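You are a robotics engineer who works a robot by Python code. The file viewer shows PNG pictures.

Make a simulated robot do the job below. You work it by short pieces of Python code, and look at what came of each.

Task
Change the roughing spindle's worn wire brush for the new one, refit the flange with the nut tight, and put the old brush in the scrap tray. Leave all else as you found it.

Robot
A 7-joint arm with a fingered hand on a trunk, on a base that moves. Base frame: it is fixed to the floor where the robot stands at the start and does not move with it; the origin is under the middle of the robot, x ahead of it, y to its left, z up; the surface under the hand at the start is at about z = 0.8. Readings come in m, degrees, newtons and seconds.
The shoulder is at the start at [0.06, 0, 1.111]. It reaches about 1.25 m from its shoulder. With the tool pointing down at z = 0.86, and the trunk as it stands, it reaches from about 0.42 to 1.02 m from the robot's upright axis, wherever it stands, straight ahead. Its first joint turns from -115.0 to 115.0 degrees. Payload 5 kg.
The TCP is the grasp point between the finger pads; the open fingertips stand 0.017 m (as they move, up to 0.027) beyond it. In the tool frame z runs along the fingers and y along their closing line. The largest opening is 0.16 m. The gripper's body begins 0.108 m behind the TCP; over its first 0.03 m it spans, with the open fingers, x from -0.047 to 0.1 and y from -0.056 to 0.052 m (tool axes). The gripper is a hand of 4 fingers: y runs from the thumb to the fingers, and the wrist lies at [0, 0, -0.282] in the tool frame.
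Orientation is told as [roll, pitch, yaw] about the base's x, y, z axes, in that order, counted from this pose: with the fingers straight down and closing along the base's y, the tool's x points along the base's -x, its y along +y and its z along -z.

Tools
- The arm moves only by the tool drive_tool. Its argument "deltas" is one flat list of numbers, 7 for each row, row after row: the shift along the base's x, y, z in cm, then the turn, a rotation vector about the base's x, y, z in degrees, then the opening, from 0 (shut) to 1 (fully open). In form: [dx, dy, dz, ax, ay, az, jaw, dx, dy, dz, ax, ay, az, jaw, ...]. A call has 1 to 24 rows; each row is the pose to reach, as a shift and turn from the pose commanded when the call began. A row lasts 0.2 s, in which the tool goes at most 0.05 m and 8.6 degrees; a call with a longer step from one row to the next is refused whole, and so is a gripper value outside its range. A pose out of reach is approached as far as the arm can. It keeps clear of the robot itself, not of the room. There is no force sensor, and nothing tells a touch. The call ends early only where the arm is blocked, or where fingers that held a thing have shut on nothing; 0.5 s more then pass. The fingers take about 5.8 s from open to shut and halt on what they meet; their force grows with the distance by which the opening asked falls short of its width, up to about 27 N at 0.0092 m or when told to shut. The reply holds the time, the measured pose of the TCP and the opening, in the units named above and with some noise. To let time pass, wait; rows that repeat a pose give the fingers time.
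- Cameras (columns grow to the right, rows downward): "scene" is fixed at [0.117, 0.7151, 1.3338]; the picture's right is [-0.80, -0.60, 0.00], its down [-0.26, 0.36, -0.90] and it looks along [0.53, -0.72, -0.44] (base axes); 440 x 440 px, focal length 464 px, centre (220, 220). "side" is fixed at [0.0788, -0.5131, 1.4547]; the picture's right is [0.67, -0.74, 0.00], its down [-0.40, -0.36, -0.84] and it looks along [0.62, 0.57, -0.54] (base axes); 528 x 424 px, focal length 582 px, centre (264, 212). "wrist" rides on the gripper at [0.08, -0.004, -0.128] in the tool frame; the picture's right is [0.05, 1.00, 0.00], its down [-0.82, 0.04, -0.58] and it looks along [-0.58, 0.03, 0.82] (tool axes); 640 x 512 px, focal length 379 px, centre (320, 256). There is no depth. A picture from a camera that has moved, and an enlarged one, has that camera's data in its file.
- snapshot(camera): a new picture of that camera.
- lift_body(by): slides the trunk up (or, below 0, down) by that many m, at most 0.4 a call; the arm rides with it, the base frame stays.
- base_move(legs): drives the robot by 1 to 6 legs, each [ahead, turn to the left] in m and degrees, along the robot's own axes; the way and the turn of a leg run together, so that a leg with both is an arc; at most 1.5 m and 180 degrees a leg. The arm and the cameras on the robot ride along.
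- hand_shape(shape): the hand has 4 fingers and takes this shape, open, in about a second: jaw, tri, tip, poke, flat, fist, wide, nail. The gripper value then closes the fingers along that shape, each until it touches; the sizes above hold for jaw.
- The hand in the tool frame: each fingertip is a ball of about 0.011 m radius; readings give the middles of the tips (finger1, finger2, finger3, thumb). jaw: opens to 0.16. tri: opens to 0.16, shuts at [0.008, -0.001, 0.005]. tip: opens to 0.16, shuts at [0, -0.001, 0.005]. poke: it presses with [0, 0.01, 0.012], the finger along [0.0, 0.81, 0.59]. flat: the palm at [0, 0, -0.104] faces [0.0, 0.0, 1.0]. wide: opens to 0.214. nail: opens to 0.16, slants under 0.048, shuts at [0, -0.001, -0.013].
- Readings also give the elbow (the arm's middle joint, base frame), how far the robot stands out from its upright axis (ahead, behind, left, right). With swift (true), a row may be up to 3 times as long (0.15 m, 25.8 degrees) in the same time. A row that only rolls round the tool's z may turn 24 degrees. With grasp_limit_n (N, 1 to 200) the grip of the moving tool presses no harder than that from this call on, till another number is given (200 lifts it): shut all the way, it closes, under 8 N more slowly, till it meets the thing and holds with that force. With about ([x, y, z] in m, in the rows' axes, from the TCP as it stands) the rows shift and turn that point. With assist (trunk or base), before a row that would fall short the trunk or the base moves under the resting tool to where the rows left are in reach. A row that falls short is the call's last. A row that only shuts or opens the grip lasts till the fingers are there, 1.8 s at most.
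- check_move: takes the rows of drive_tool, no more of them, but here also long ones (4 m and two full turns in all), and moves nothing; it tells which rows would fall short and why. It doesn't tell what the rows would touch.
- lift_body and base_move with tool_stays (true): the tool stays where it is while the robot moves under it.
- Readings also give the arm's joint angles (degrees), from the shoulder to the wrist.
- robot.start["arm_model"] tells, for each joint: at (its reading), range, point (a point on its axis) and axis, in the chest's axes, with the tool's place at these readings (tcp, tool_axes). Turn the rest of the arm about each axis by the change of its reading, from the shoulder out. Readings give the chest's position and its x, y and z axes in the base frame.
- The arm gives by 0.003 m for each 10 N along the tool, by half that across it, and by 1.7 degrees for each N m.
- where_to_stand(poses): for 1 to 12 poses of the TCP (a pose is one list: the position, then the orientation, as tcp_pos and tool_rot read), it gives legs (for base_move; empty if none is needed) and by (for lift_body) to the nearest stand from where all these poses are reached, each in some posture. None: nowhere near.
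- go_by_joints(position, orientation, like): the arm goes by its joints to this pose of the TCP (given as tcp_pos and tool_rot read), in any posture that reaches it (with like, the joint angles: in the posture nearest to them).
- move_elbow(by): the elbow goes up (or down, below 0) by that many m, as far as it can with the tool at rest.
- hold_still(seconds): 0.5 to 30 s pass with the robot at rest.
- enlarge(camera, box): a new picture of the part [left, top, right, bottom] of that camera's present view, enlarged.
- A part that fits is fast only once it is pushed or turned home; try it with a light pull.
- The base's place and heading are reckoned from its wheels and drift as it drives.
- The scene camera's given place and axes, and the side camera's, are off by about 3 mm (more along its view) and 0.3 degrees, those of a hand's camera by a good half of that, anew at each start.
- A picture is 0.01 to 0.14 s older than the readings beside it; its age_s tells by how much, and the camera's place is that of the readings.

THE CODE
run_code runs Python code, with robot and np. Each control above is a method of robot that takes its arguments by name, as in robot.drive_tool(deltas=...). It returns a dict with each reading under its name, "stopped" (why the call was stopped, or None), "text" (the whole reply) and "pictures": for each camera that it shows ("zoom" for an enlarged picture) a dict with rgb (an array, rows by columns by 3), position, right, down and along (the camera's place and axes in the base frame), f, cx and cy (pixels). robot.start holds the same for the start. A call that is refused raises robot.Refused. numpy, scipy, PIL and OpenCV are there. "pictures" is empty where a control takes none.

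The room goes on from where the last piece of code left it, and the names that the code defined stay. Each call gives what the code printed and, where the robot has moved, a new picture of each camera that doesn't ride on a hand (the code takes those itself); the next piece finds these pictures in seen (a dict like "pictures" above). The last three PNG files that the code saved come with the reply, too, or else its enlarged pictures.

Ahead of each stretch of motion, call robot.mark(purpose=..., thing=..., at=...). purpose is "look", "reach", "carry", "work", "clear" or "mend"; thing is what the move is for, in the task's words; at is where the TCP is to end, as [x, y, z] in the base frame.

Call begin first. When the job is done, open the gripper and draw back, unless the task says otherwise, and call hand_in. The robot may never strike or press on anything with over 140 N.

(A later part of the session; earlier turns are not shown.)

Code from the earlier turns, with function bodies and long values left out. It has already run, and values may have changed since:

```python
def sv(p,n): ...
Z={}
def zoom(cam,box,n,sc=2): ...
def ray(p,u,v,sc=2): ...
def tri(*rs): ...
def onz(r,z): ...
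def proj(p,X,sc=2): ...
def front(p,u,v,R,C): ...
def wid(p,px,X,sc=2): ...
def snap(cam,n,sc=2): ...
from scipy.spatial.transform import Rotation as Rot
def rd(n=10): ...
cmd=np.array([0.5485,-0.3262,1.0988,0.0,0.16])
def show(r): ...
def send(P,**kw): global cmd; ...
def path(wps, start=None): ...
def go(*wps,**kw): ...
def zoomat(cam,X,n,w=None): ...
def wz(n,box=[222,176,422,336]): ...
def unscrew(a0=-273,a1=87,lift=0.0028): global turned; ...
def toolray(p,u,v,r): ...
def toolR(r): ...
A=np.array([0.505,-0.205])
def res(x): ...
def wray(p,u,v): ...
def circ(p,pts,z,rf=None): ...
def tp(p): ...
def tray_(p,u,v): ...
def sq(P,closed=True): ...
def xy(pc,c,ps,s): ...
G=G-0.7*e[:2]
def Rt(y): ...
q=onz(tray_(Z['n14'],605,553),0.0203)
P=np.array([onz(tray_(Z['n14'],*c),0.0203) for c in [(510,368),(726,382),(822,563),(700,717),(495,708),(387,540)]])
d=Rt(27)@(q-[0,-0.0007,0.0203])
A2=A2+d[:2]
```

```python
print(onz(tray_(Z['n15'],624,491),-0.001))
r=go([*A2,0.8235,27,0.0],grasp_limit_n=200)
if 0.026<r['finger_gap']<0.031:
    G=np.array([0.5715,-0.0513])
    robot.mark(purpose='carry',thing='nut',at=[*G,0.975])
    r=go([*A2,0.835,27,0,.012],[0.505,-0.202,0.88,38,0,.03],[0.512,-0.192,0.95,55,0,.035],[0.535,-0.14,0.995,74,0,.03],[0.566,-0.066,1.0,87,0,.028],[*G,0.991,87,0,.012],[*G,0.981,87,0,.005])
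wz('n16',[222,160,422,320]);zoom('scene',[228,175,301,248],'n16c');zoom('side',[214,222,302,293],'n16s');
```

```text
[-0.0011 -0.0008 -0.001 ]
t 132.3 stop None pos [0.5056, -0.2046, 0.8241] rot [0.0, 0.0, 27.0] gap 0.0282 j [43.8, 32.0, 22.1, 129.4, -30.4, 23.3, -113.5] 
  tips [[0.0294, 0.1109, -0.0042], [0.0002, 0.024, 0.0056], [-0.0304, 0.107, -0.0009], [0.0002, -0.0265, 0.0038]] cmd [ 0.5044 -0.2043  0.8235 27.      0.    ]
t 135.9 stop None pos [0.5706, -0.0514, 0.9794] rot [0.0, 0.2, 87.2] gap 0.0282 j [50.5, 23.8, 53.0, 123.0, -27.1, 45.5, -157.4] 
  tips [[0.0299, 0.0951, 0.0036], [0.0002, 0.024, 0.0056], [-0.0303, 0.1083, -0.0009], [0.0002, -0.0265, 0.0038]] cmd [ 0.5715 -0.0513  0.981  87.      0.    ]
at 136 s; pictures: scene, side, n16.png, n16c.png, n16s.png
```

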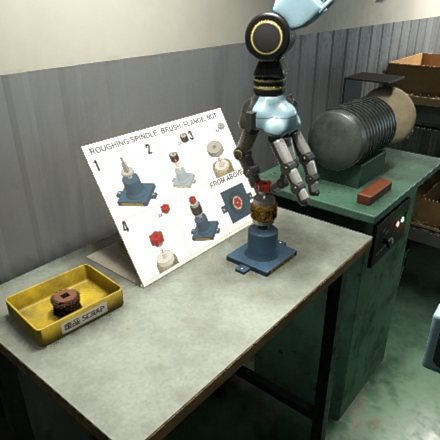

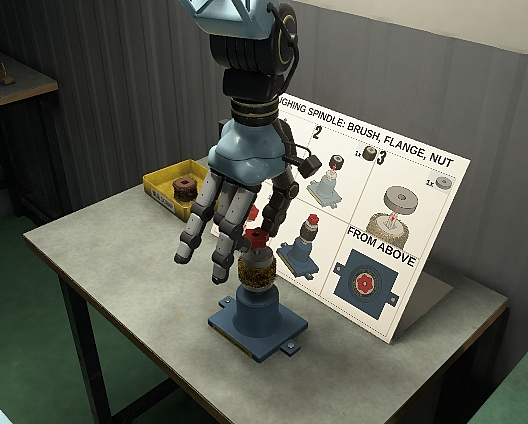

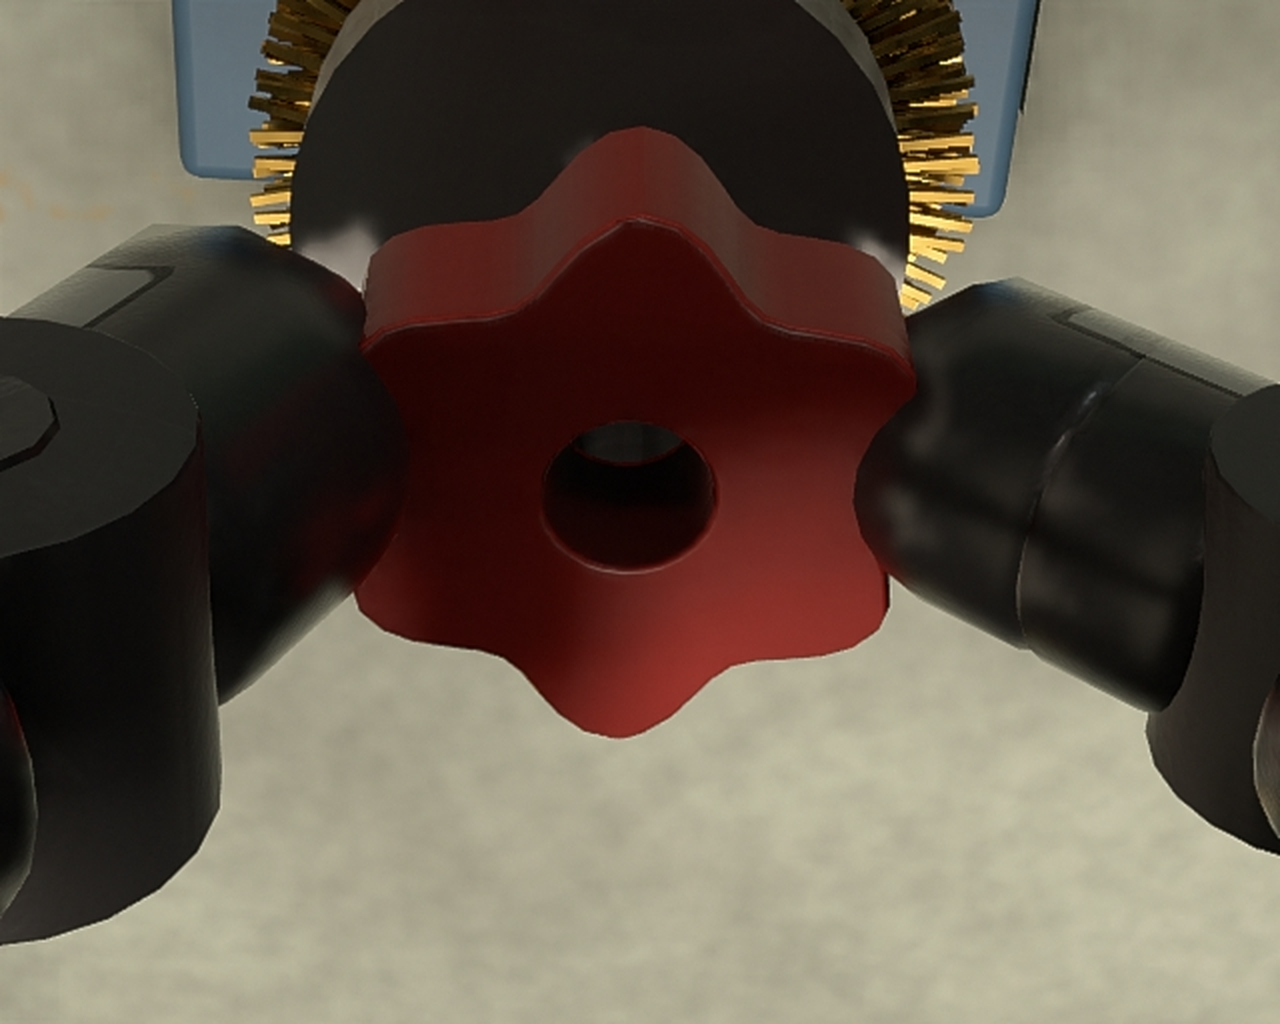

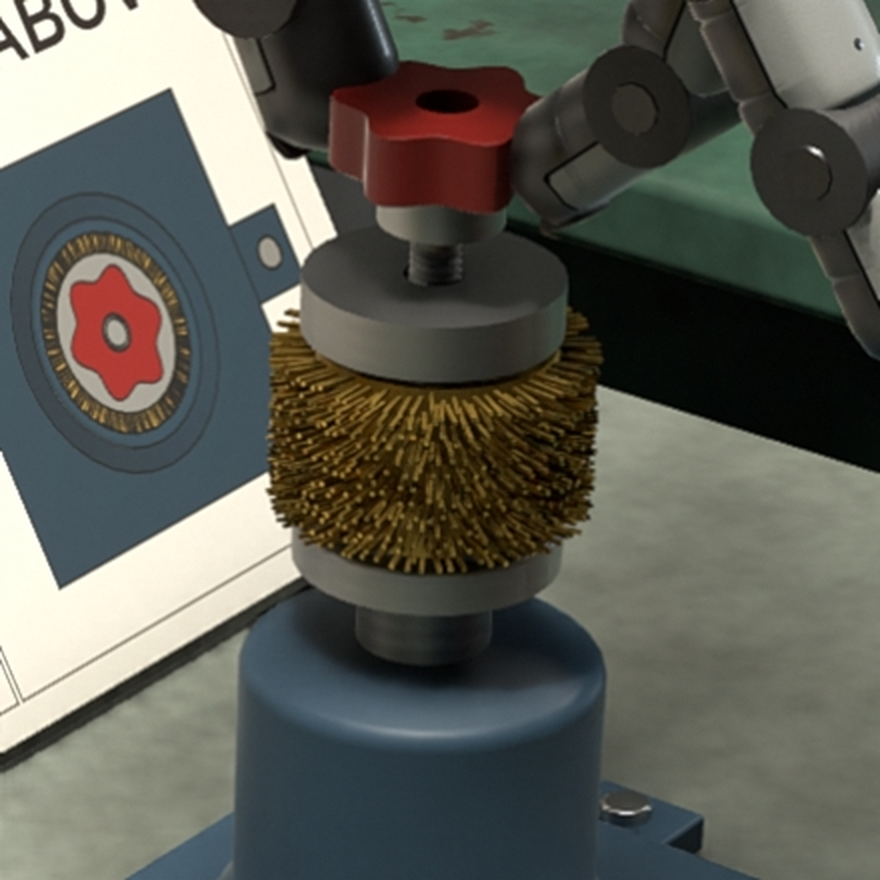

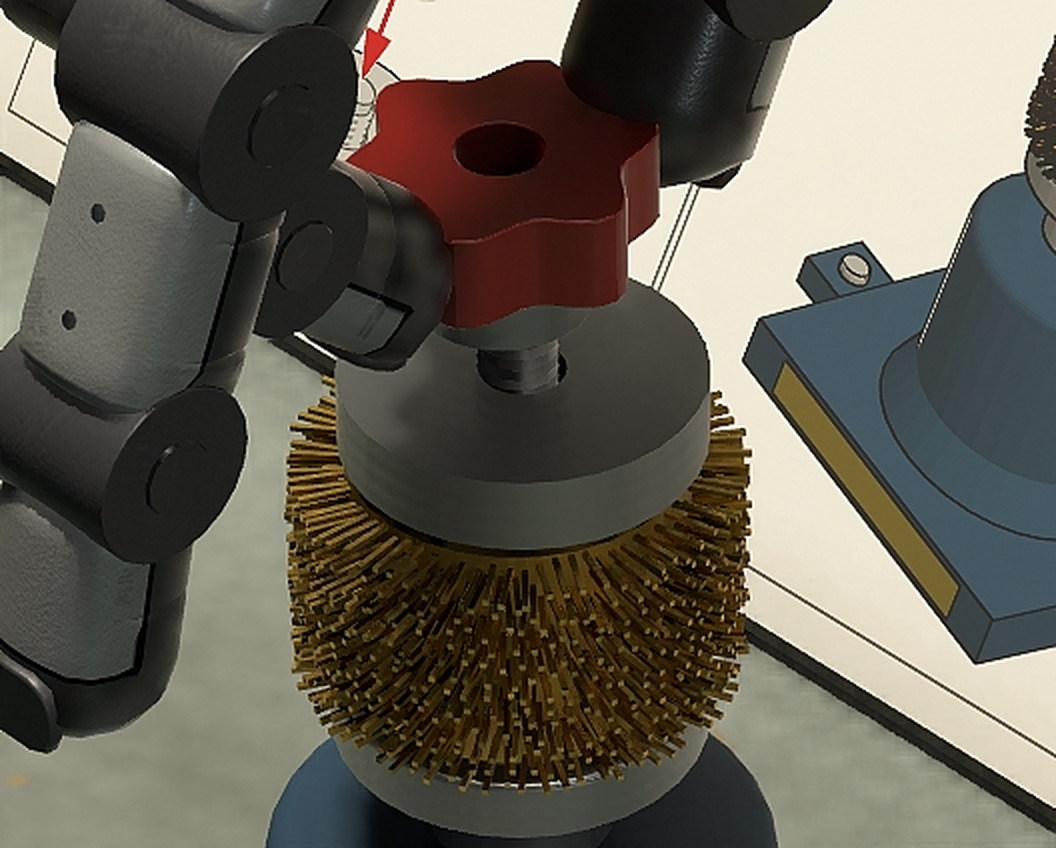

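```python
XN=xy(Z['s1'],(442,158),Z['s2'],(517,154))
e=xy(Z['n16c'],(447,101),Z['n16s'],(499.5,148))-XN; print(e)
G=G-0.85*e[:2]
r=go([*G,0.9803,87,0],[*G,0.9772,87,0,.0016])
wz('n17',[222,160,422,320]);zoom('scene',[228,175,301,248],'n17c');zoom('side',[214,228,302,299],'n17s');
```

```text
[-0.0013  0.0015  0.0112]
t 136.7 stop None pos [0.5737, -0.0533, 0.9776] rot [0.1, 0.1, 87.0] gap 0.0282 j [50.2, 24.2, 52.6, 122.7, -27.5, 45.4, -157.2] 
  tips [[0.0299, 0.0951, 0.0036], [0.0002, 0.024, 0.0056], [-0.0303, 0.1083, -0.0009], [0.0002, -0.0265, 0.0038]] cmd [ 0.5726 -0.0526  0.9772 87.      0.    ]
at 137 s; pictures: scene, side, n17.png, n17c.png, n17s.png
```

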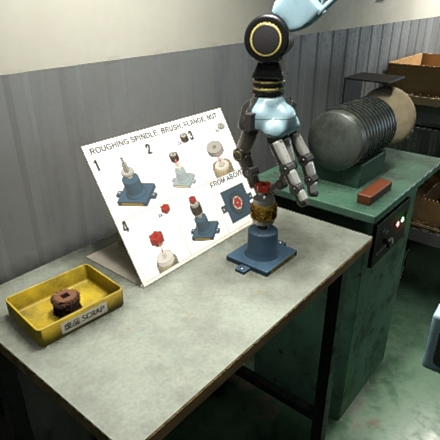

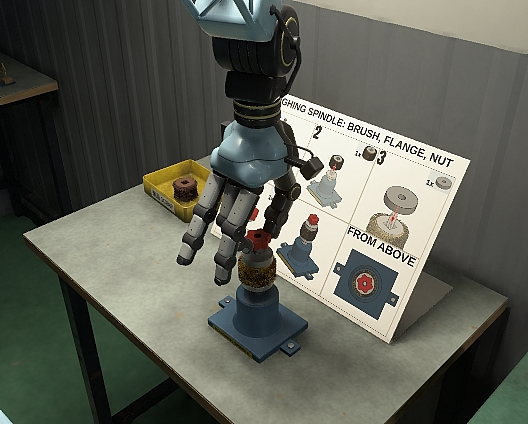

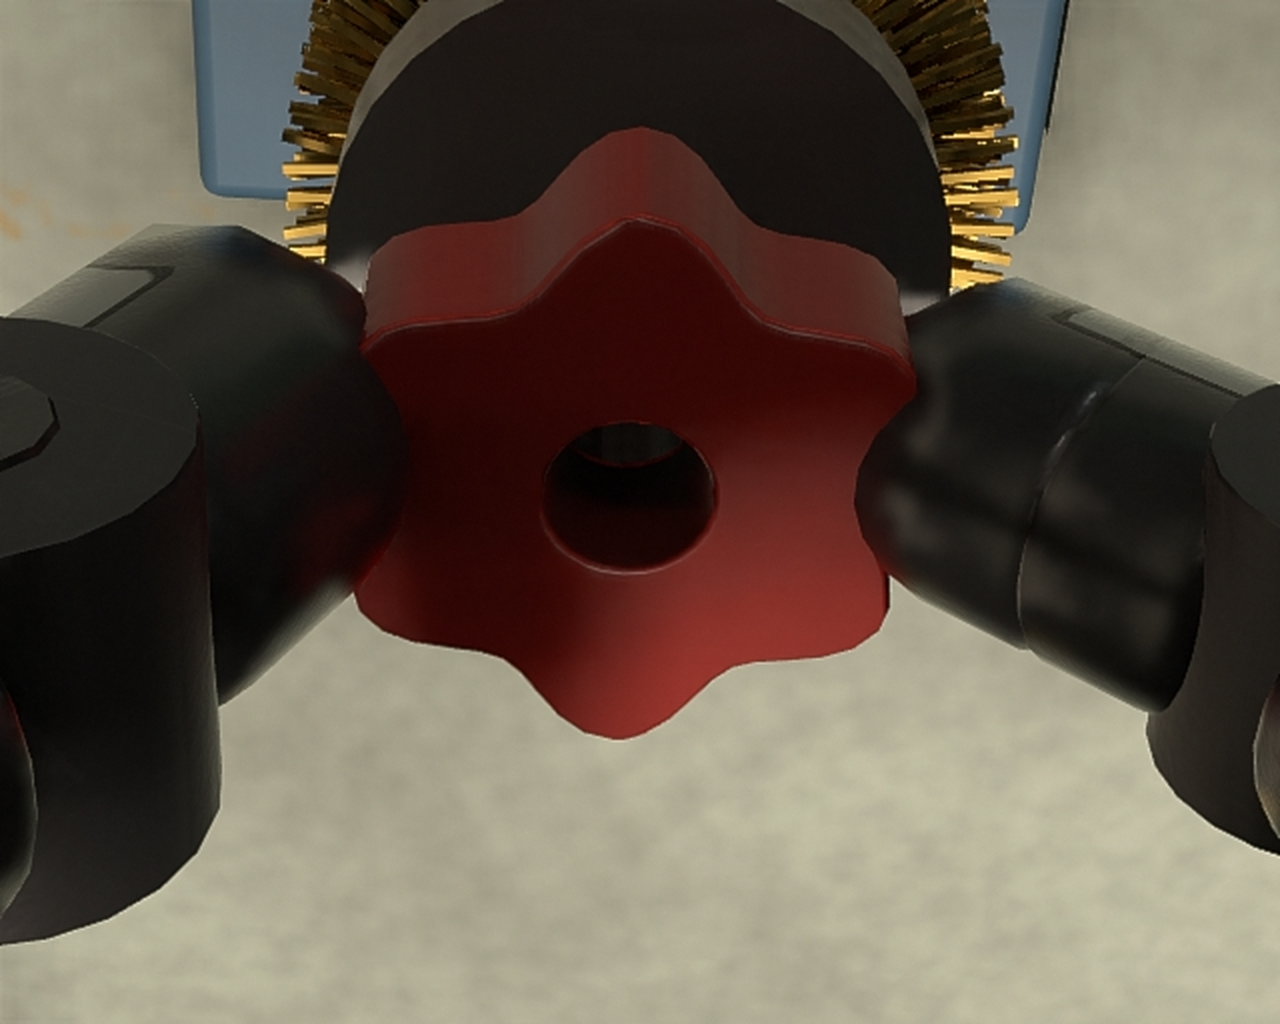

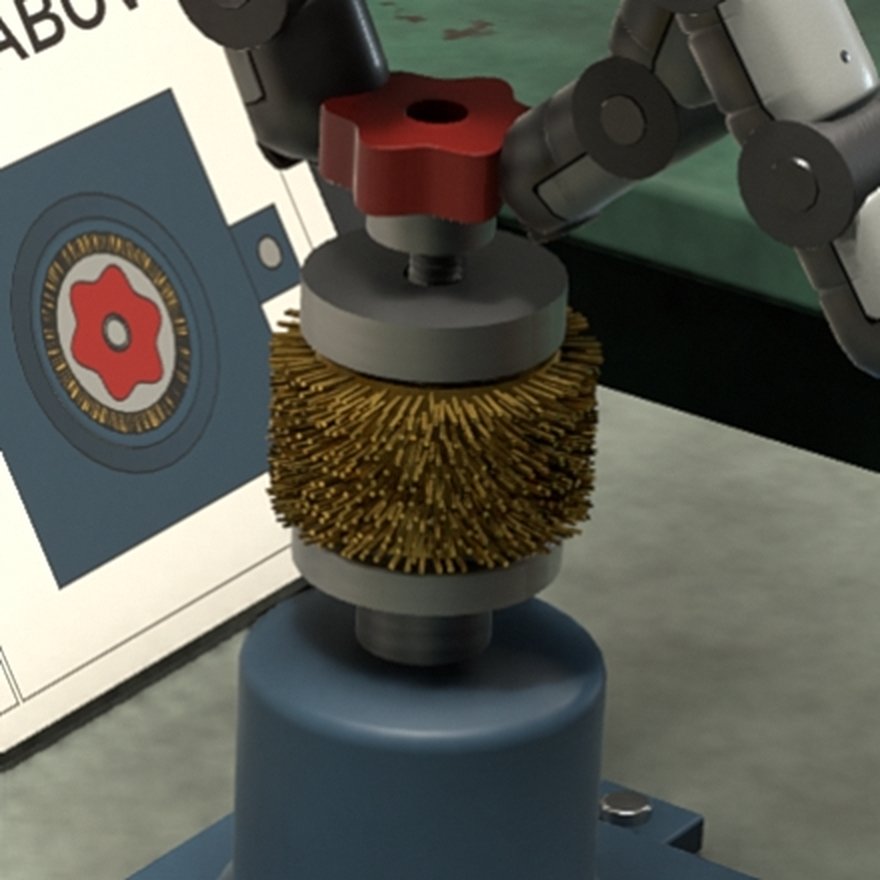

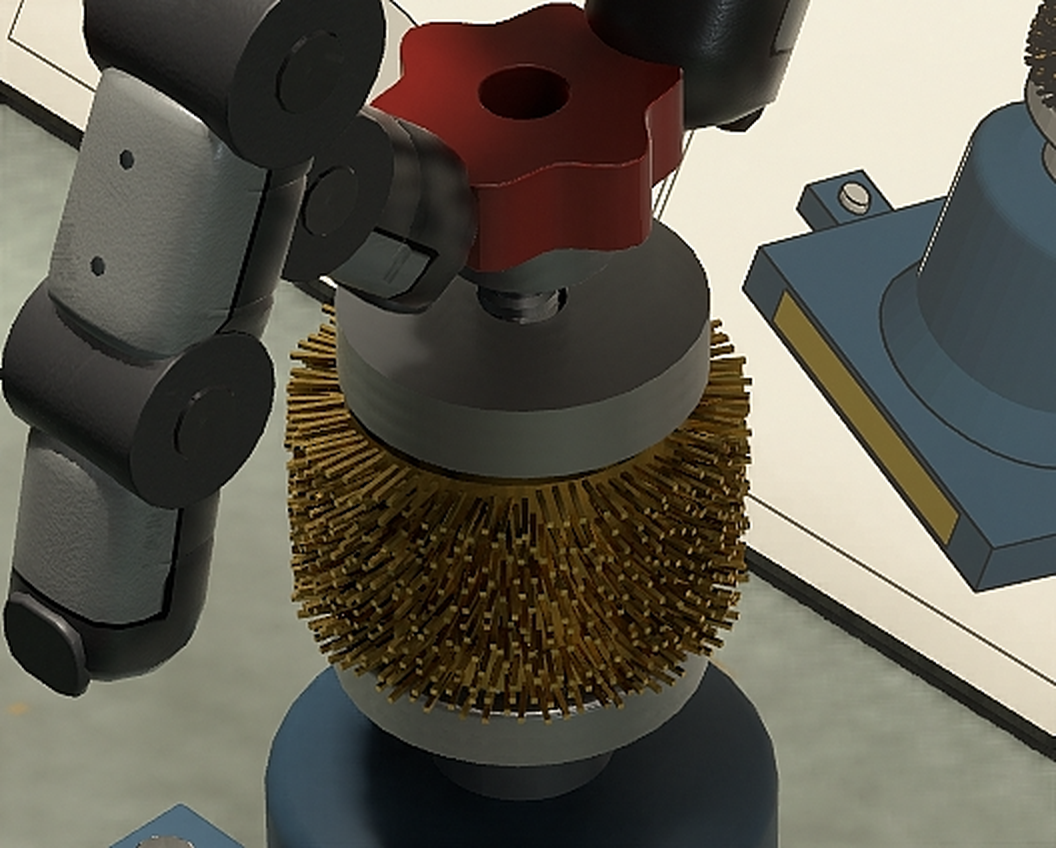

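```python
e=xy(Z['n17c'],(436.5,111),Z['n17s'],(524.5,92))-XN; print(e)
G=G-0.6*e[:2]
r=go([*G,0.9768,87,0],[*G,0.9728,87,0,.0014])
wz('n18',[222,160,422,320]);zoom('scene',[228,175,301,248],'n18c');zoom('side',[214,228,302,299],'n18s');
```

```text
[0.0015 0.0001 0.0082]
t 137.7 stop None pos [0.5722, -0.053, 0.9754] rot [0.0, 0.2, 87.0] gap 0.0281 j [50.1, 24.3, 52.5, 123.1, -27.7, 45.0, -157.0] 
  tips [[0.0299, 0.0951, 0.0036], [0.0002, 0.024, 0.0056], [-0.0303, 0.1083, -0.0009], [0.0002, -0.0265, 0.0038]] cmd [ 0.5718 -0.0526  0.9728 87.      0.    ]
at 138 s; pictures: scene, side, n18.png, n18c.png, n18s.png
```

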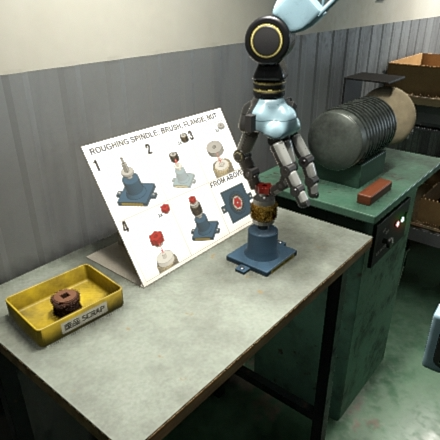

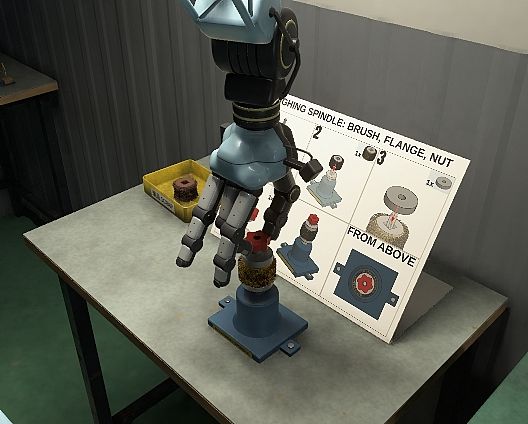

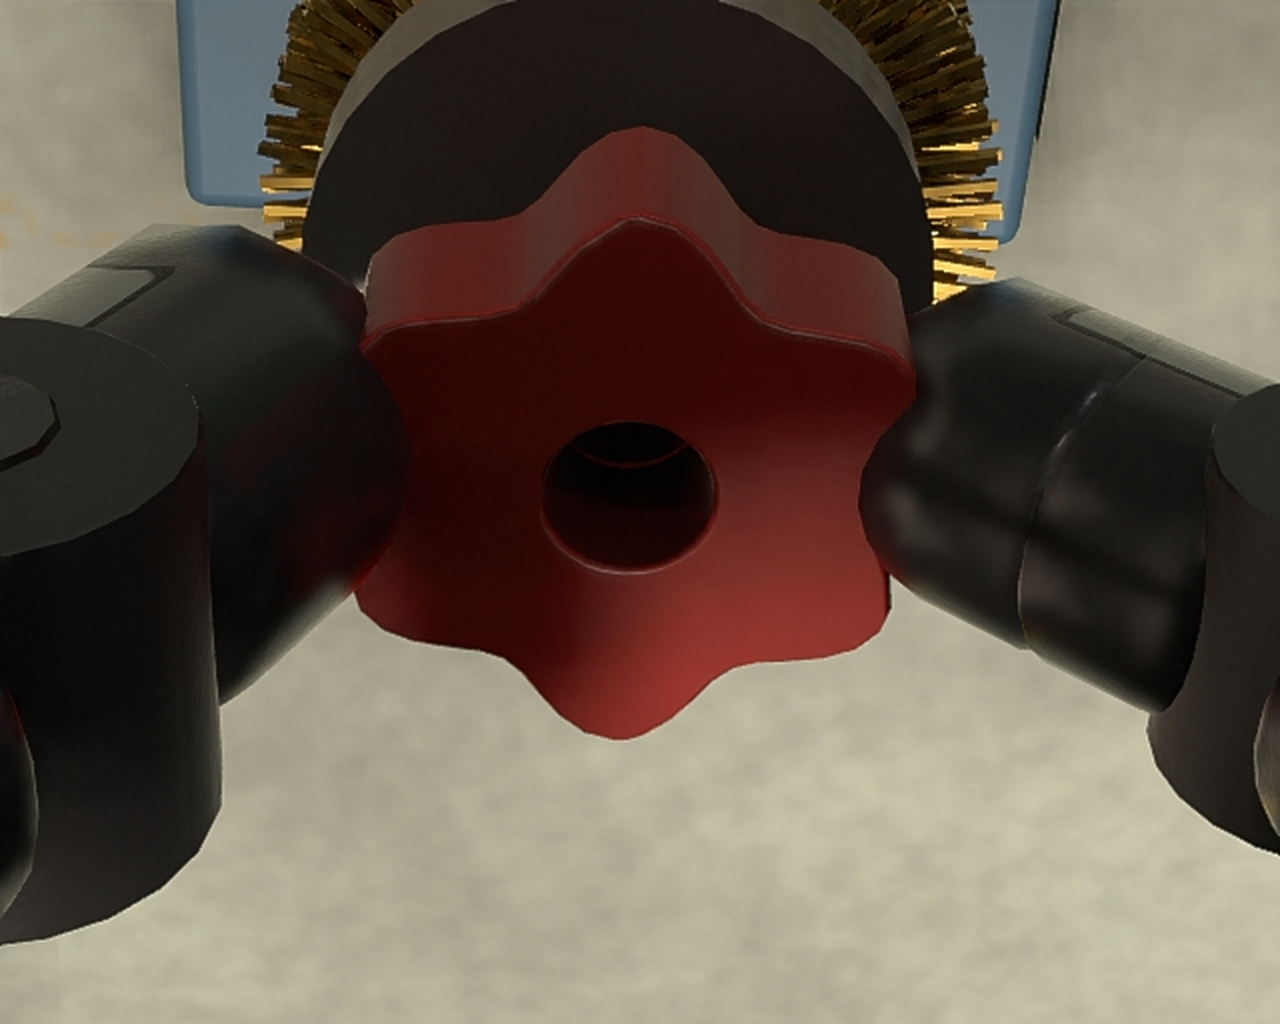

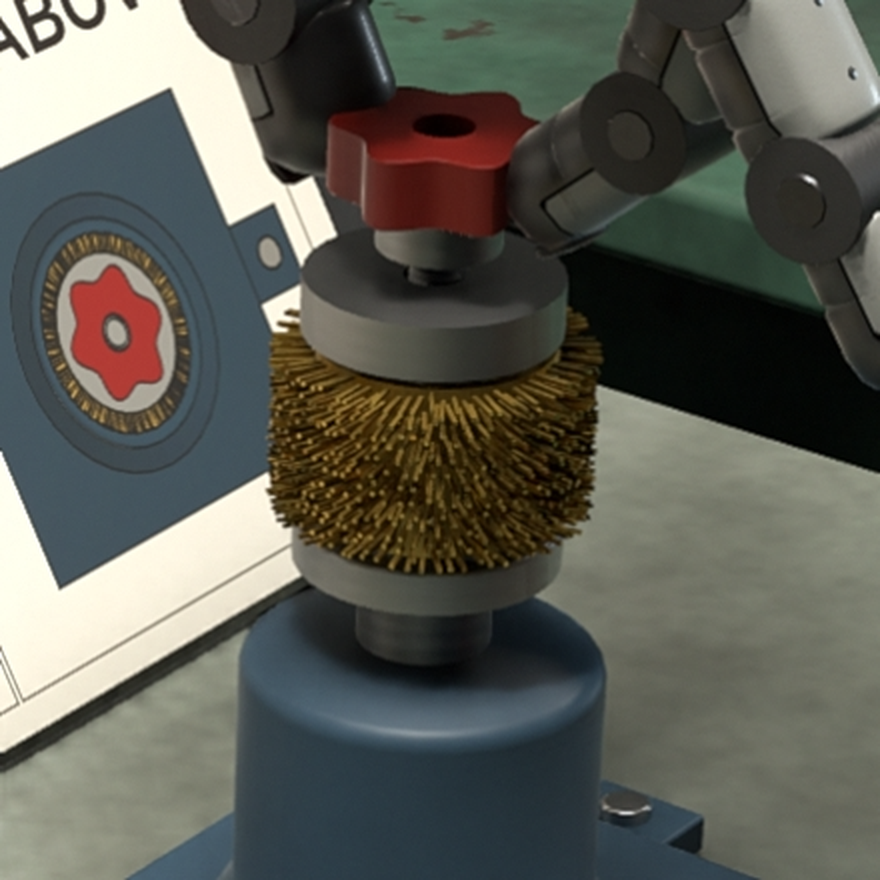

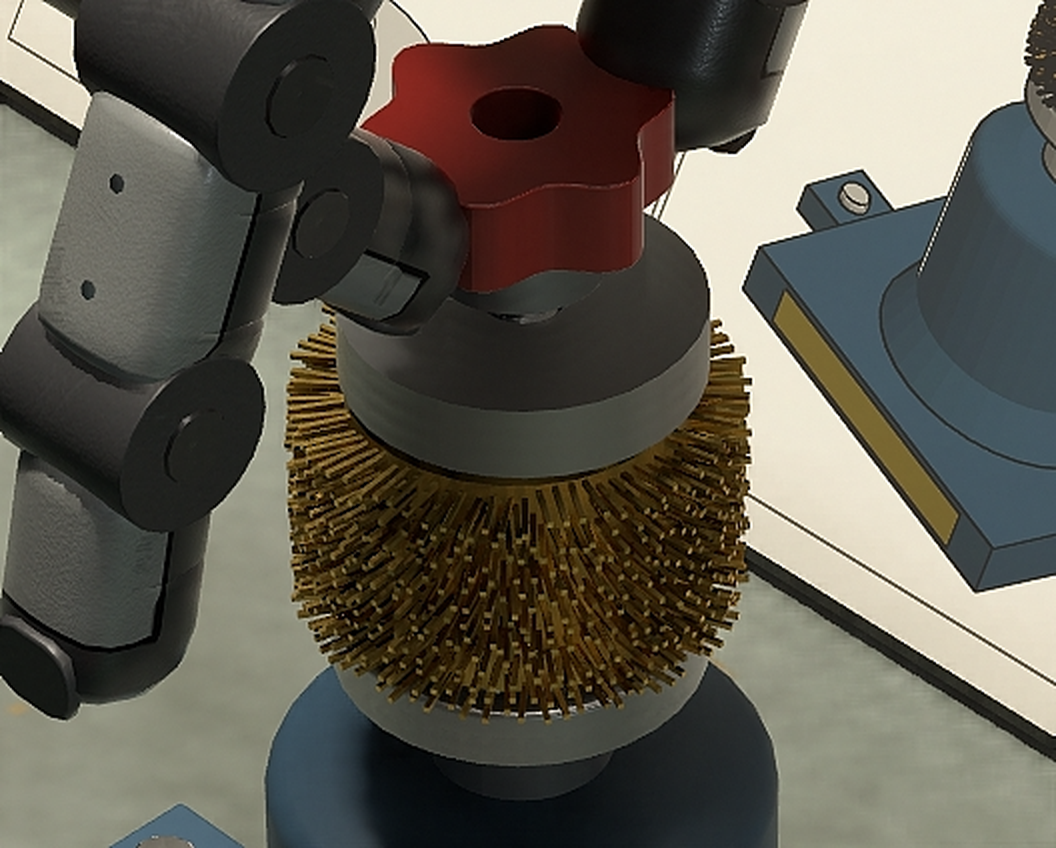

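```python
AX=np.array([0.572,-0.0517])
robot.mark(purpose='work',thing='nut',at=[*AX,0.9725])
r=go([*AX,0.9725,27,0,.04,7.5],[*AX,0.9725,-258,0,.04,20.5])
wz('n19',[222,160,422,320]);zoom('scene',[228,175,301,248],'n19c');zoom('side',[214,228,302,299],'n19s');
```

```text
t 142.7 stop None pos [0.573, -0.0534, 0.974] rot [0.1, 0.2, 101.8] gap 0.0281 j [-13.0, 17.6, -21.5, 123.1, 9.6, 40.8, 153.4] 
  tips [[0.0299, 0.0951, 0.0036], [0.0002, 0.024, 0.0056], [-0.0303, 0.1083, -0.0009], [0.0002, -0.0265, 0.0038]] cmd [   0.572    -0.0517    0.9725 -258.        0.    ]
at 143 s; pictures: scene, side, n19.png, n19c.png, n19s.png
```

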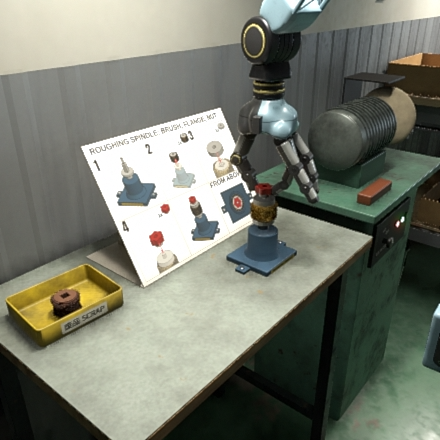

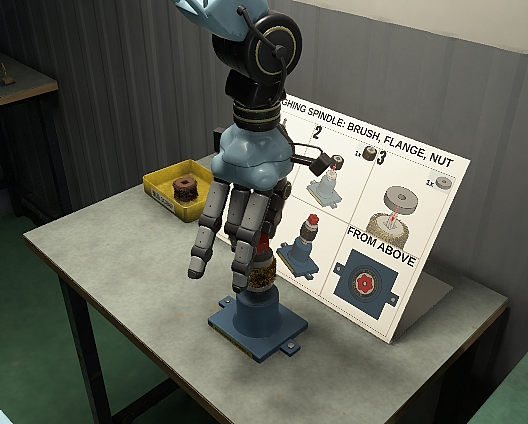

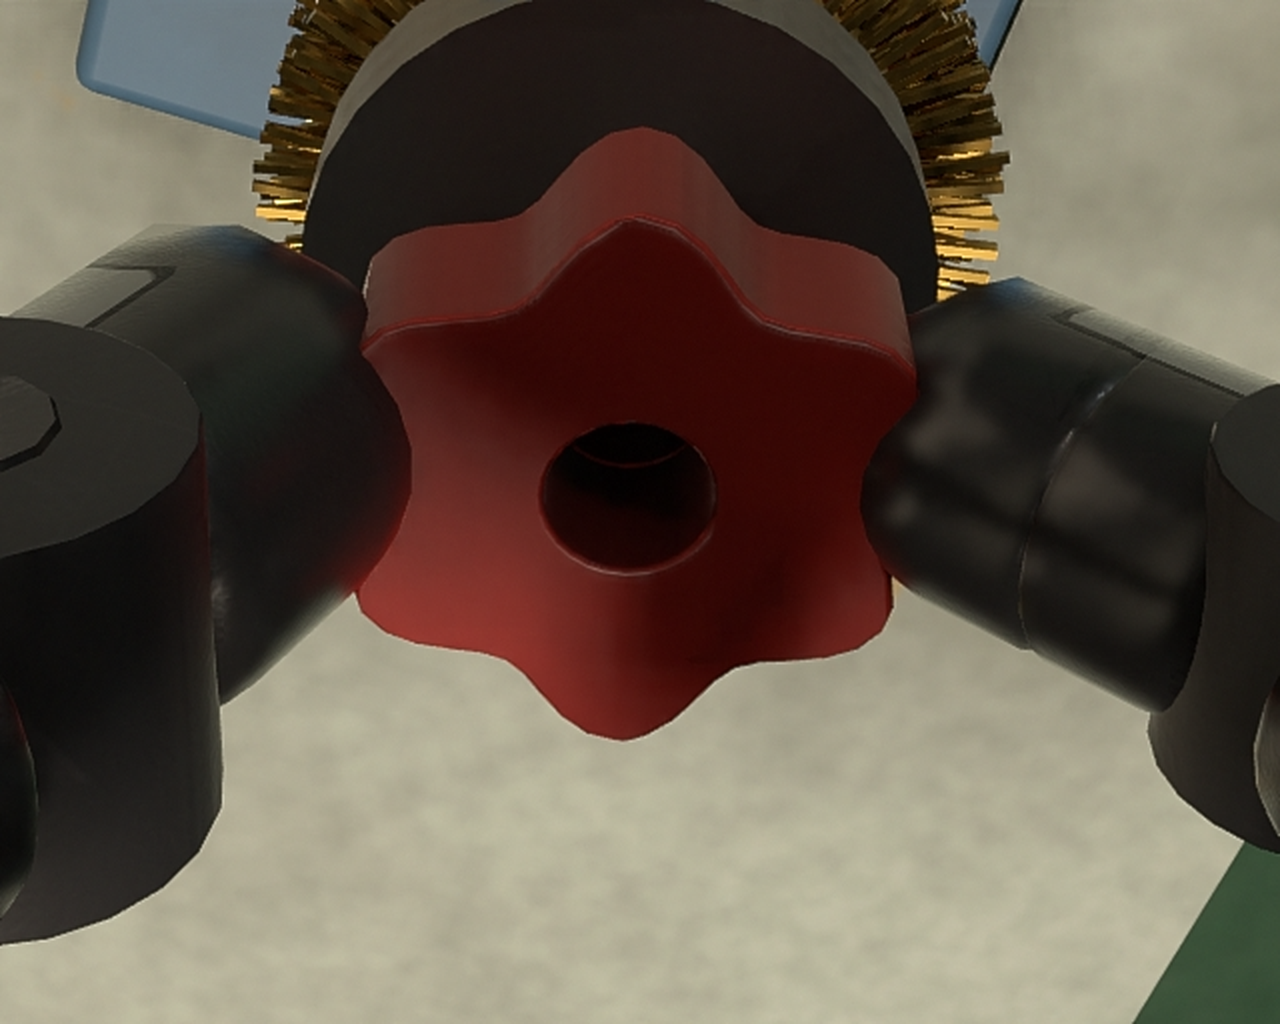

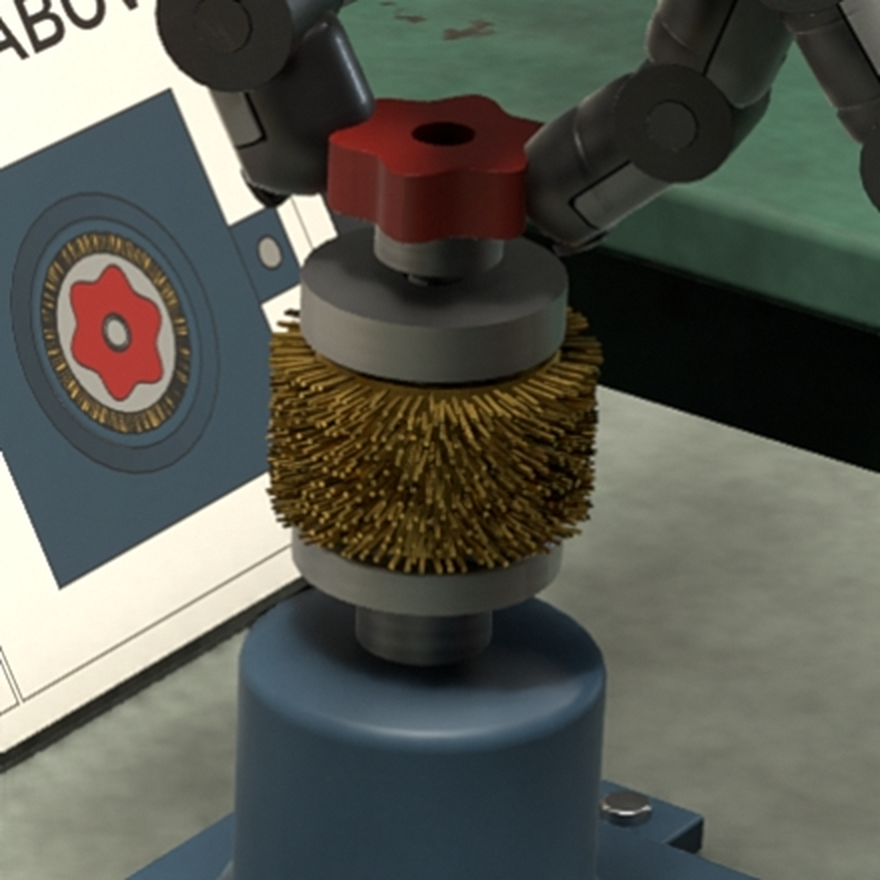

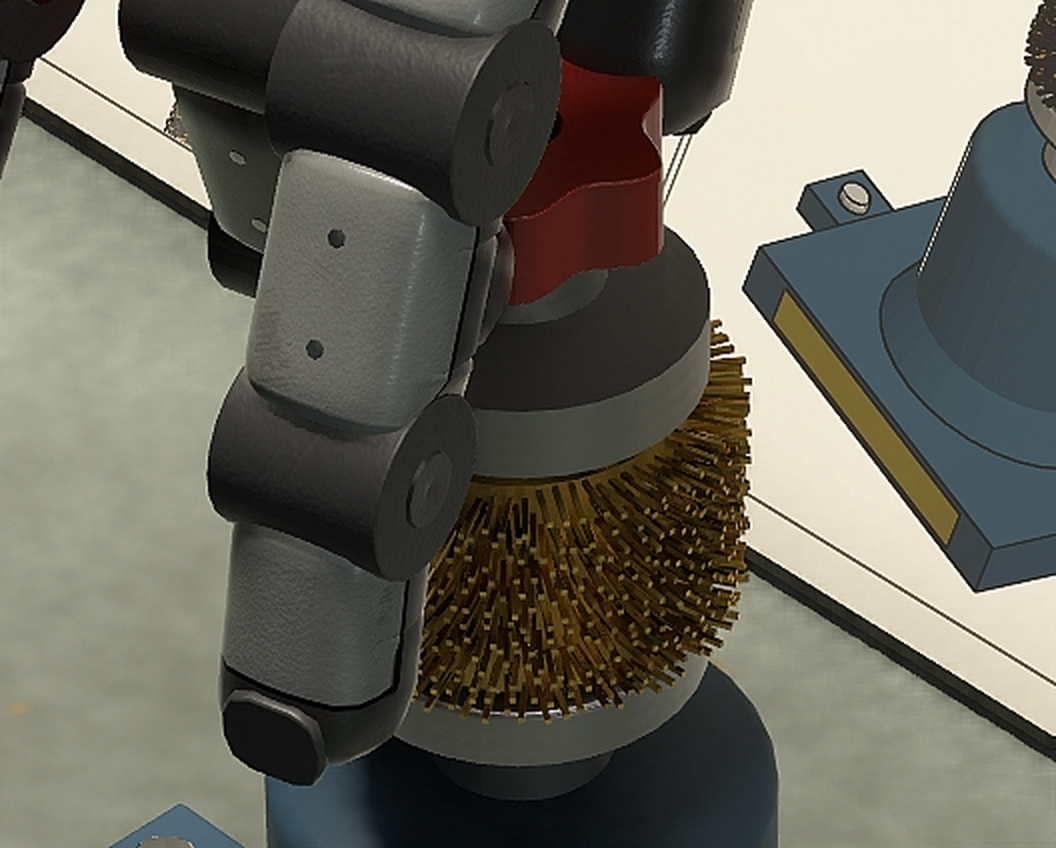

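```python
rem=1095.0
def screw(a0,a1):
    global rem
    z=0.9688+rem/360*0.0015
    robot.mark(purpose='work',thing='nut',at=[*AX,z-0.0012])
    y=cmd[3]
    r=go([*cmd[:4],0.049],[*AX,z,y+8,0.049],[*AX,z,a0,0.049,.04,23.5],[*AX,z,a0,0.0])
    if r['stopped'] or abs(r['finger_gap']-0.0284)>0.002: print('check grip'); return None
    r=go([*AX,z-0.0012,a0-8,0.0],[*AX,z-0.0012,a1,0.0,.04,22.1])
    rem-=a0-a1
    return r
r=screw(102,-258)
zoom('scene',[228,175,301,248],'n20c')
if r and not r['stopped'] and abs(r['finger_gap']-0.0284)<0.002: r=screw(102,-258)
wz('n21',[222,160,422,320]);zoom('scene',[228,175,301,248],'n21c');print(rem)
```

```text
t 149.8 stop None pos [0.5733, -0.0517, 0.9713] rot [-0.2, 0.0, 102.1] gap 0.029 j [51.9, 25.7, 54.9, 123.2, -29.8, 45.2, -170.1] 
  tips [[0.0303, 0.1133, -0.0047], [0.0002, 0.0224, 0.0056], [-0.0296, 0.1127, -0.0063], [0.0006, -0.0254, 0.0024]] cmd [  0.572   -0.0517   0.9734 102.       0.    ]
t 154.1 stop None pos [0.5719, -0.0529, 0.9692] rot [0.0, -0.2, 101.5] gap 0.0293 j [-12.5, 17.7, -21.0, 123.1, 9.9, 40.7, 153.4] 
  tips [[0.0307, 0.1004, 0.0027], [0.0002, 0.0224, 0.0056], [-0.0302, 0.0944, 0.0053], [0.0006, -0.0254, 0.0024]] cmd [   0.572    -0.0517    0.9722 -258.        0.    ]
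t 161.8 stop None pos [0.5724, -0.0522, 0.9699] rot [0.0, 0.1, 101.9] gap 0.0301 j [52.8, 26.5, 56.4, 123.1, -31.4, 45.9, -168.3] 
  tips [[0.03, 0.1, 0.0018], [0.0001, 0.0236, 0.0045], [-0.0302, 0.1005, 0.0022], [0.0006, -0.0254, 0.0024]] cmd [  0.572   -0.0517   0.9719 102.       0.    ]
t 166.0 stop None pos [0.5734, -0.0532, 0.9693] rot [-0.1, -0.1, 101.7] gap 0.0293 j [-11.5, 17.5, -19.9, 123.3, 9.3, 40.4, 153.7] 
  tips [[0.0296, 0.0941, 0.0049], [0.0, 0.0233, 0.0049], [-0.0299, 0.094, 0.005], [0.0006, -0.0254, 0.0024]] cmd [   0.572    -0.0517    0.9707 -258.        0.    ]
375.0
at 166 s; pictures: scene, side, n20c.png, n21.png, n21c.png
```

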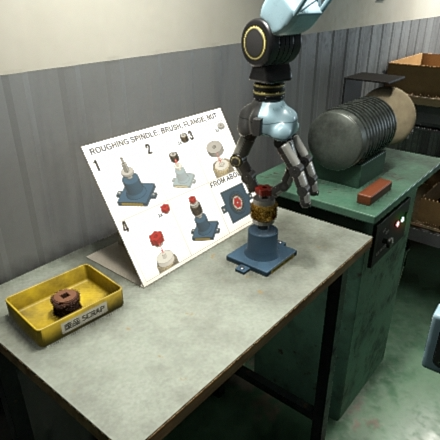

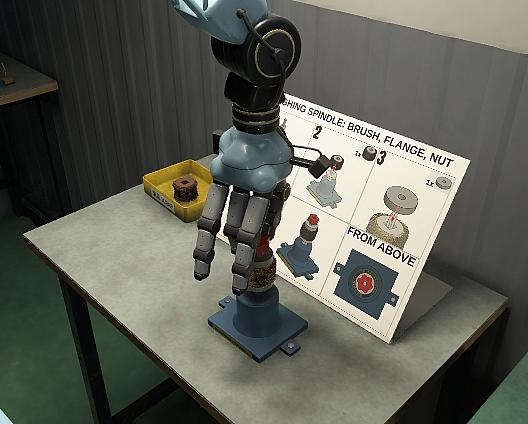

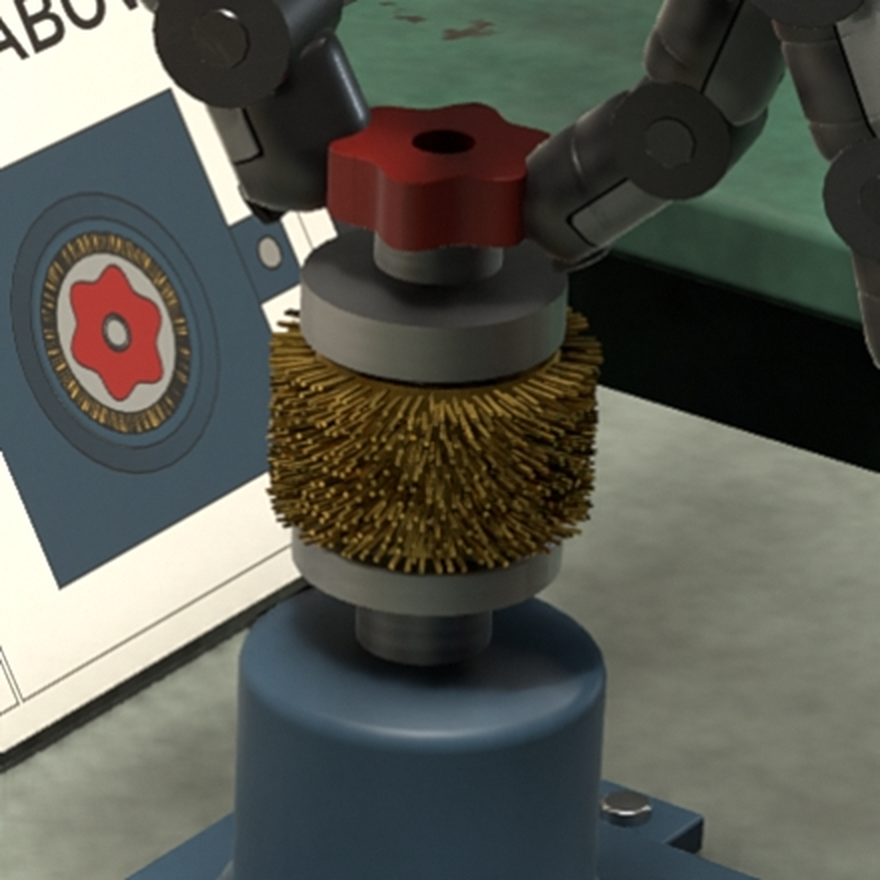

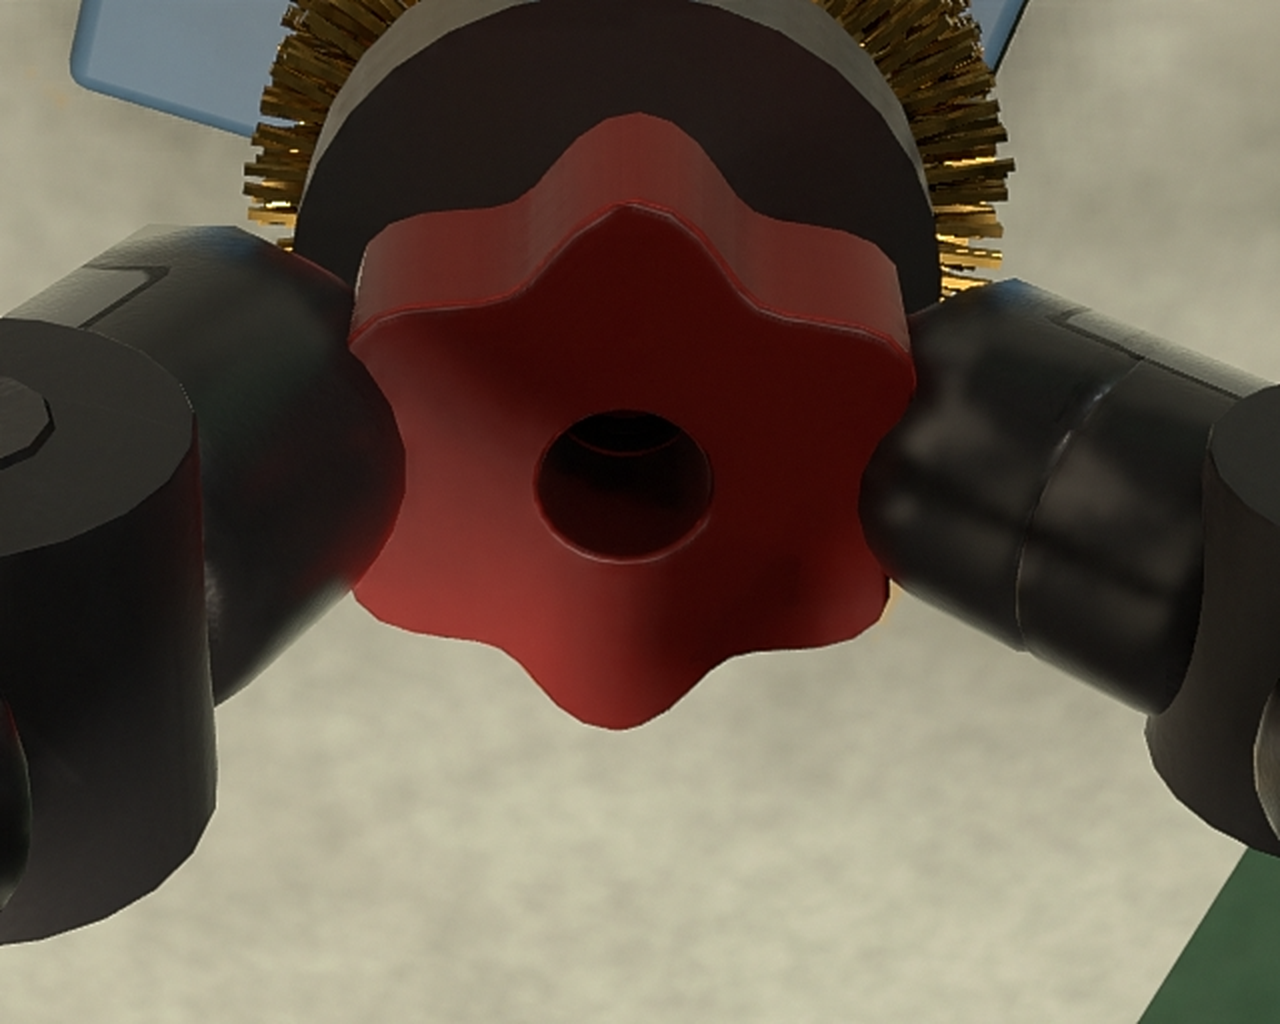

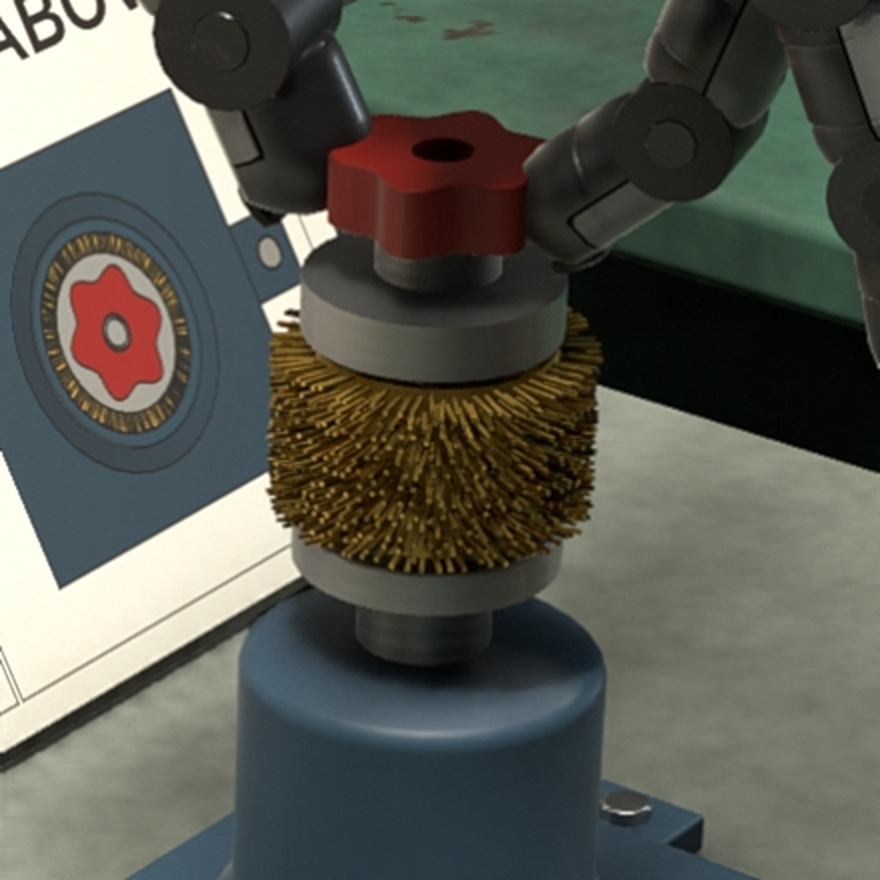

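```python
r=screw(102,-236)
print(rem)
print(robot.check_move(deltas=[0,0,0,0,0,-20,0, 0,0,0,0,0,-37,0, 0,0,0,0,0,-50,0, 0,0,0,0,0,-64,0])['text'][:300])
wz('n22',[222,160,422,320]);zoom('scene',[228,175,301,248],'n22c');
```

```text
t 173.3 stop None pos [0.5719, -0.0498, 0.9693] rot [0.3, -0.2, 101.9] gap 0.0292 j [53.6, 27.4, 57.7, 123.1, -32.2, 46.6, -167.4] 
  tips [[0.0302, 0.1119, -0.005], [0.0, 0.0233, 0.0049], [-0.0302, 0.112, -0.0054], [0.0006, -0.0254, 0.0024]] cmd [  0.572   -0.0517   0.9704 102.       0.    ]
t 177.3 stop None pos [0.5713, -0.0511, 0.9683] rot [0.3, 0.1, 123.6] gap 0.0292 j [-4.9, 17.2, -12.0, 123.2, 5.3, 40.2, 135.7] 
  tips [[0.03, 0.0965, 0.005], [0.0005, 0.0229, 0.0061], [-0.0299, 0.0948, 0.0042], [0.0006, -0.0254, 0.0024]] cmd [   0.572    -0.0517    0.9692 -236.        0.    ]
37.0
every row is in reach
fingertips at the last pose, as now bent (base frame): [[0.473, -0.029, 0.965], [0.552, -0.04, 0.963], [0.505, 0.022, 0.965], [0.595, -0.065, 0.966]]
at 177 s; pictures: scene, side, n22.png, n22c.png
```

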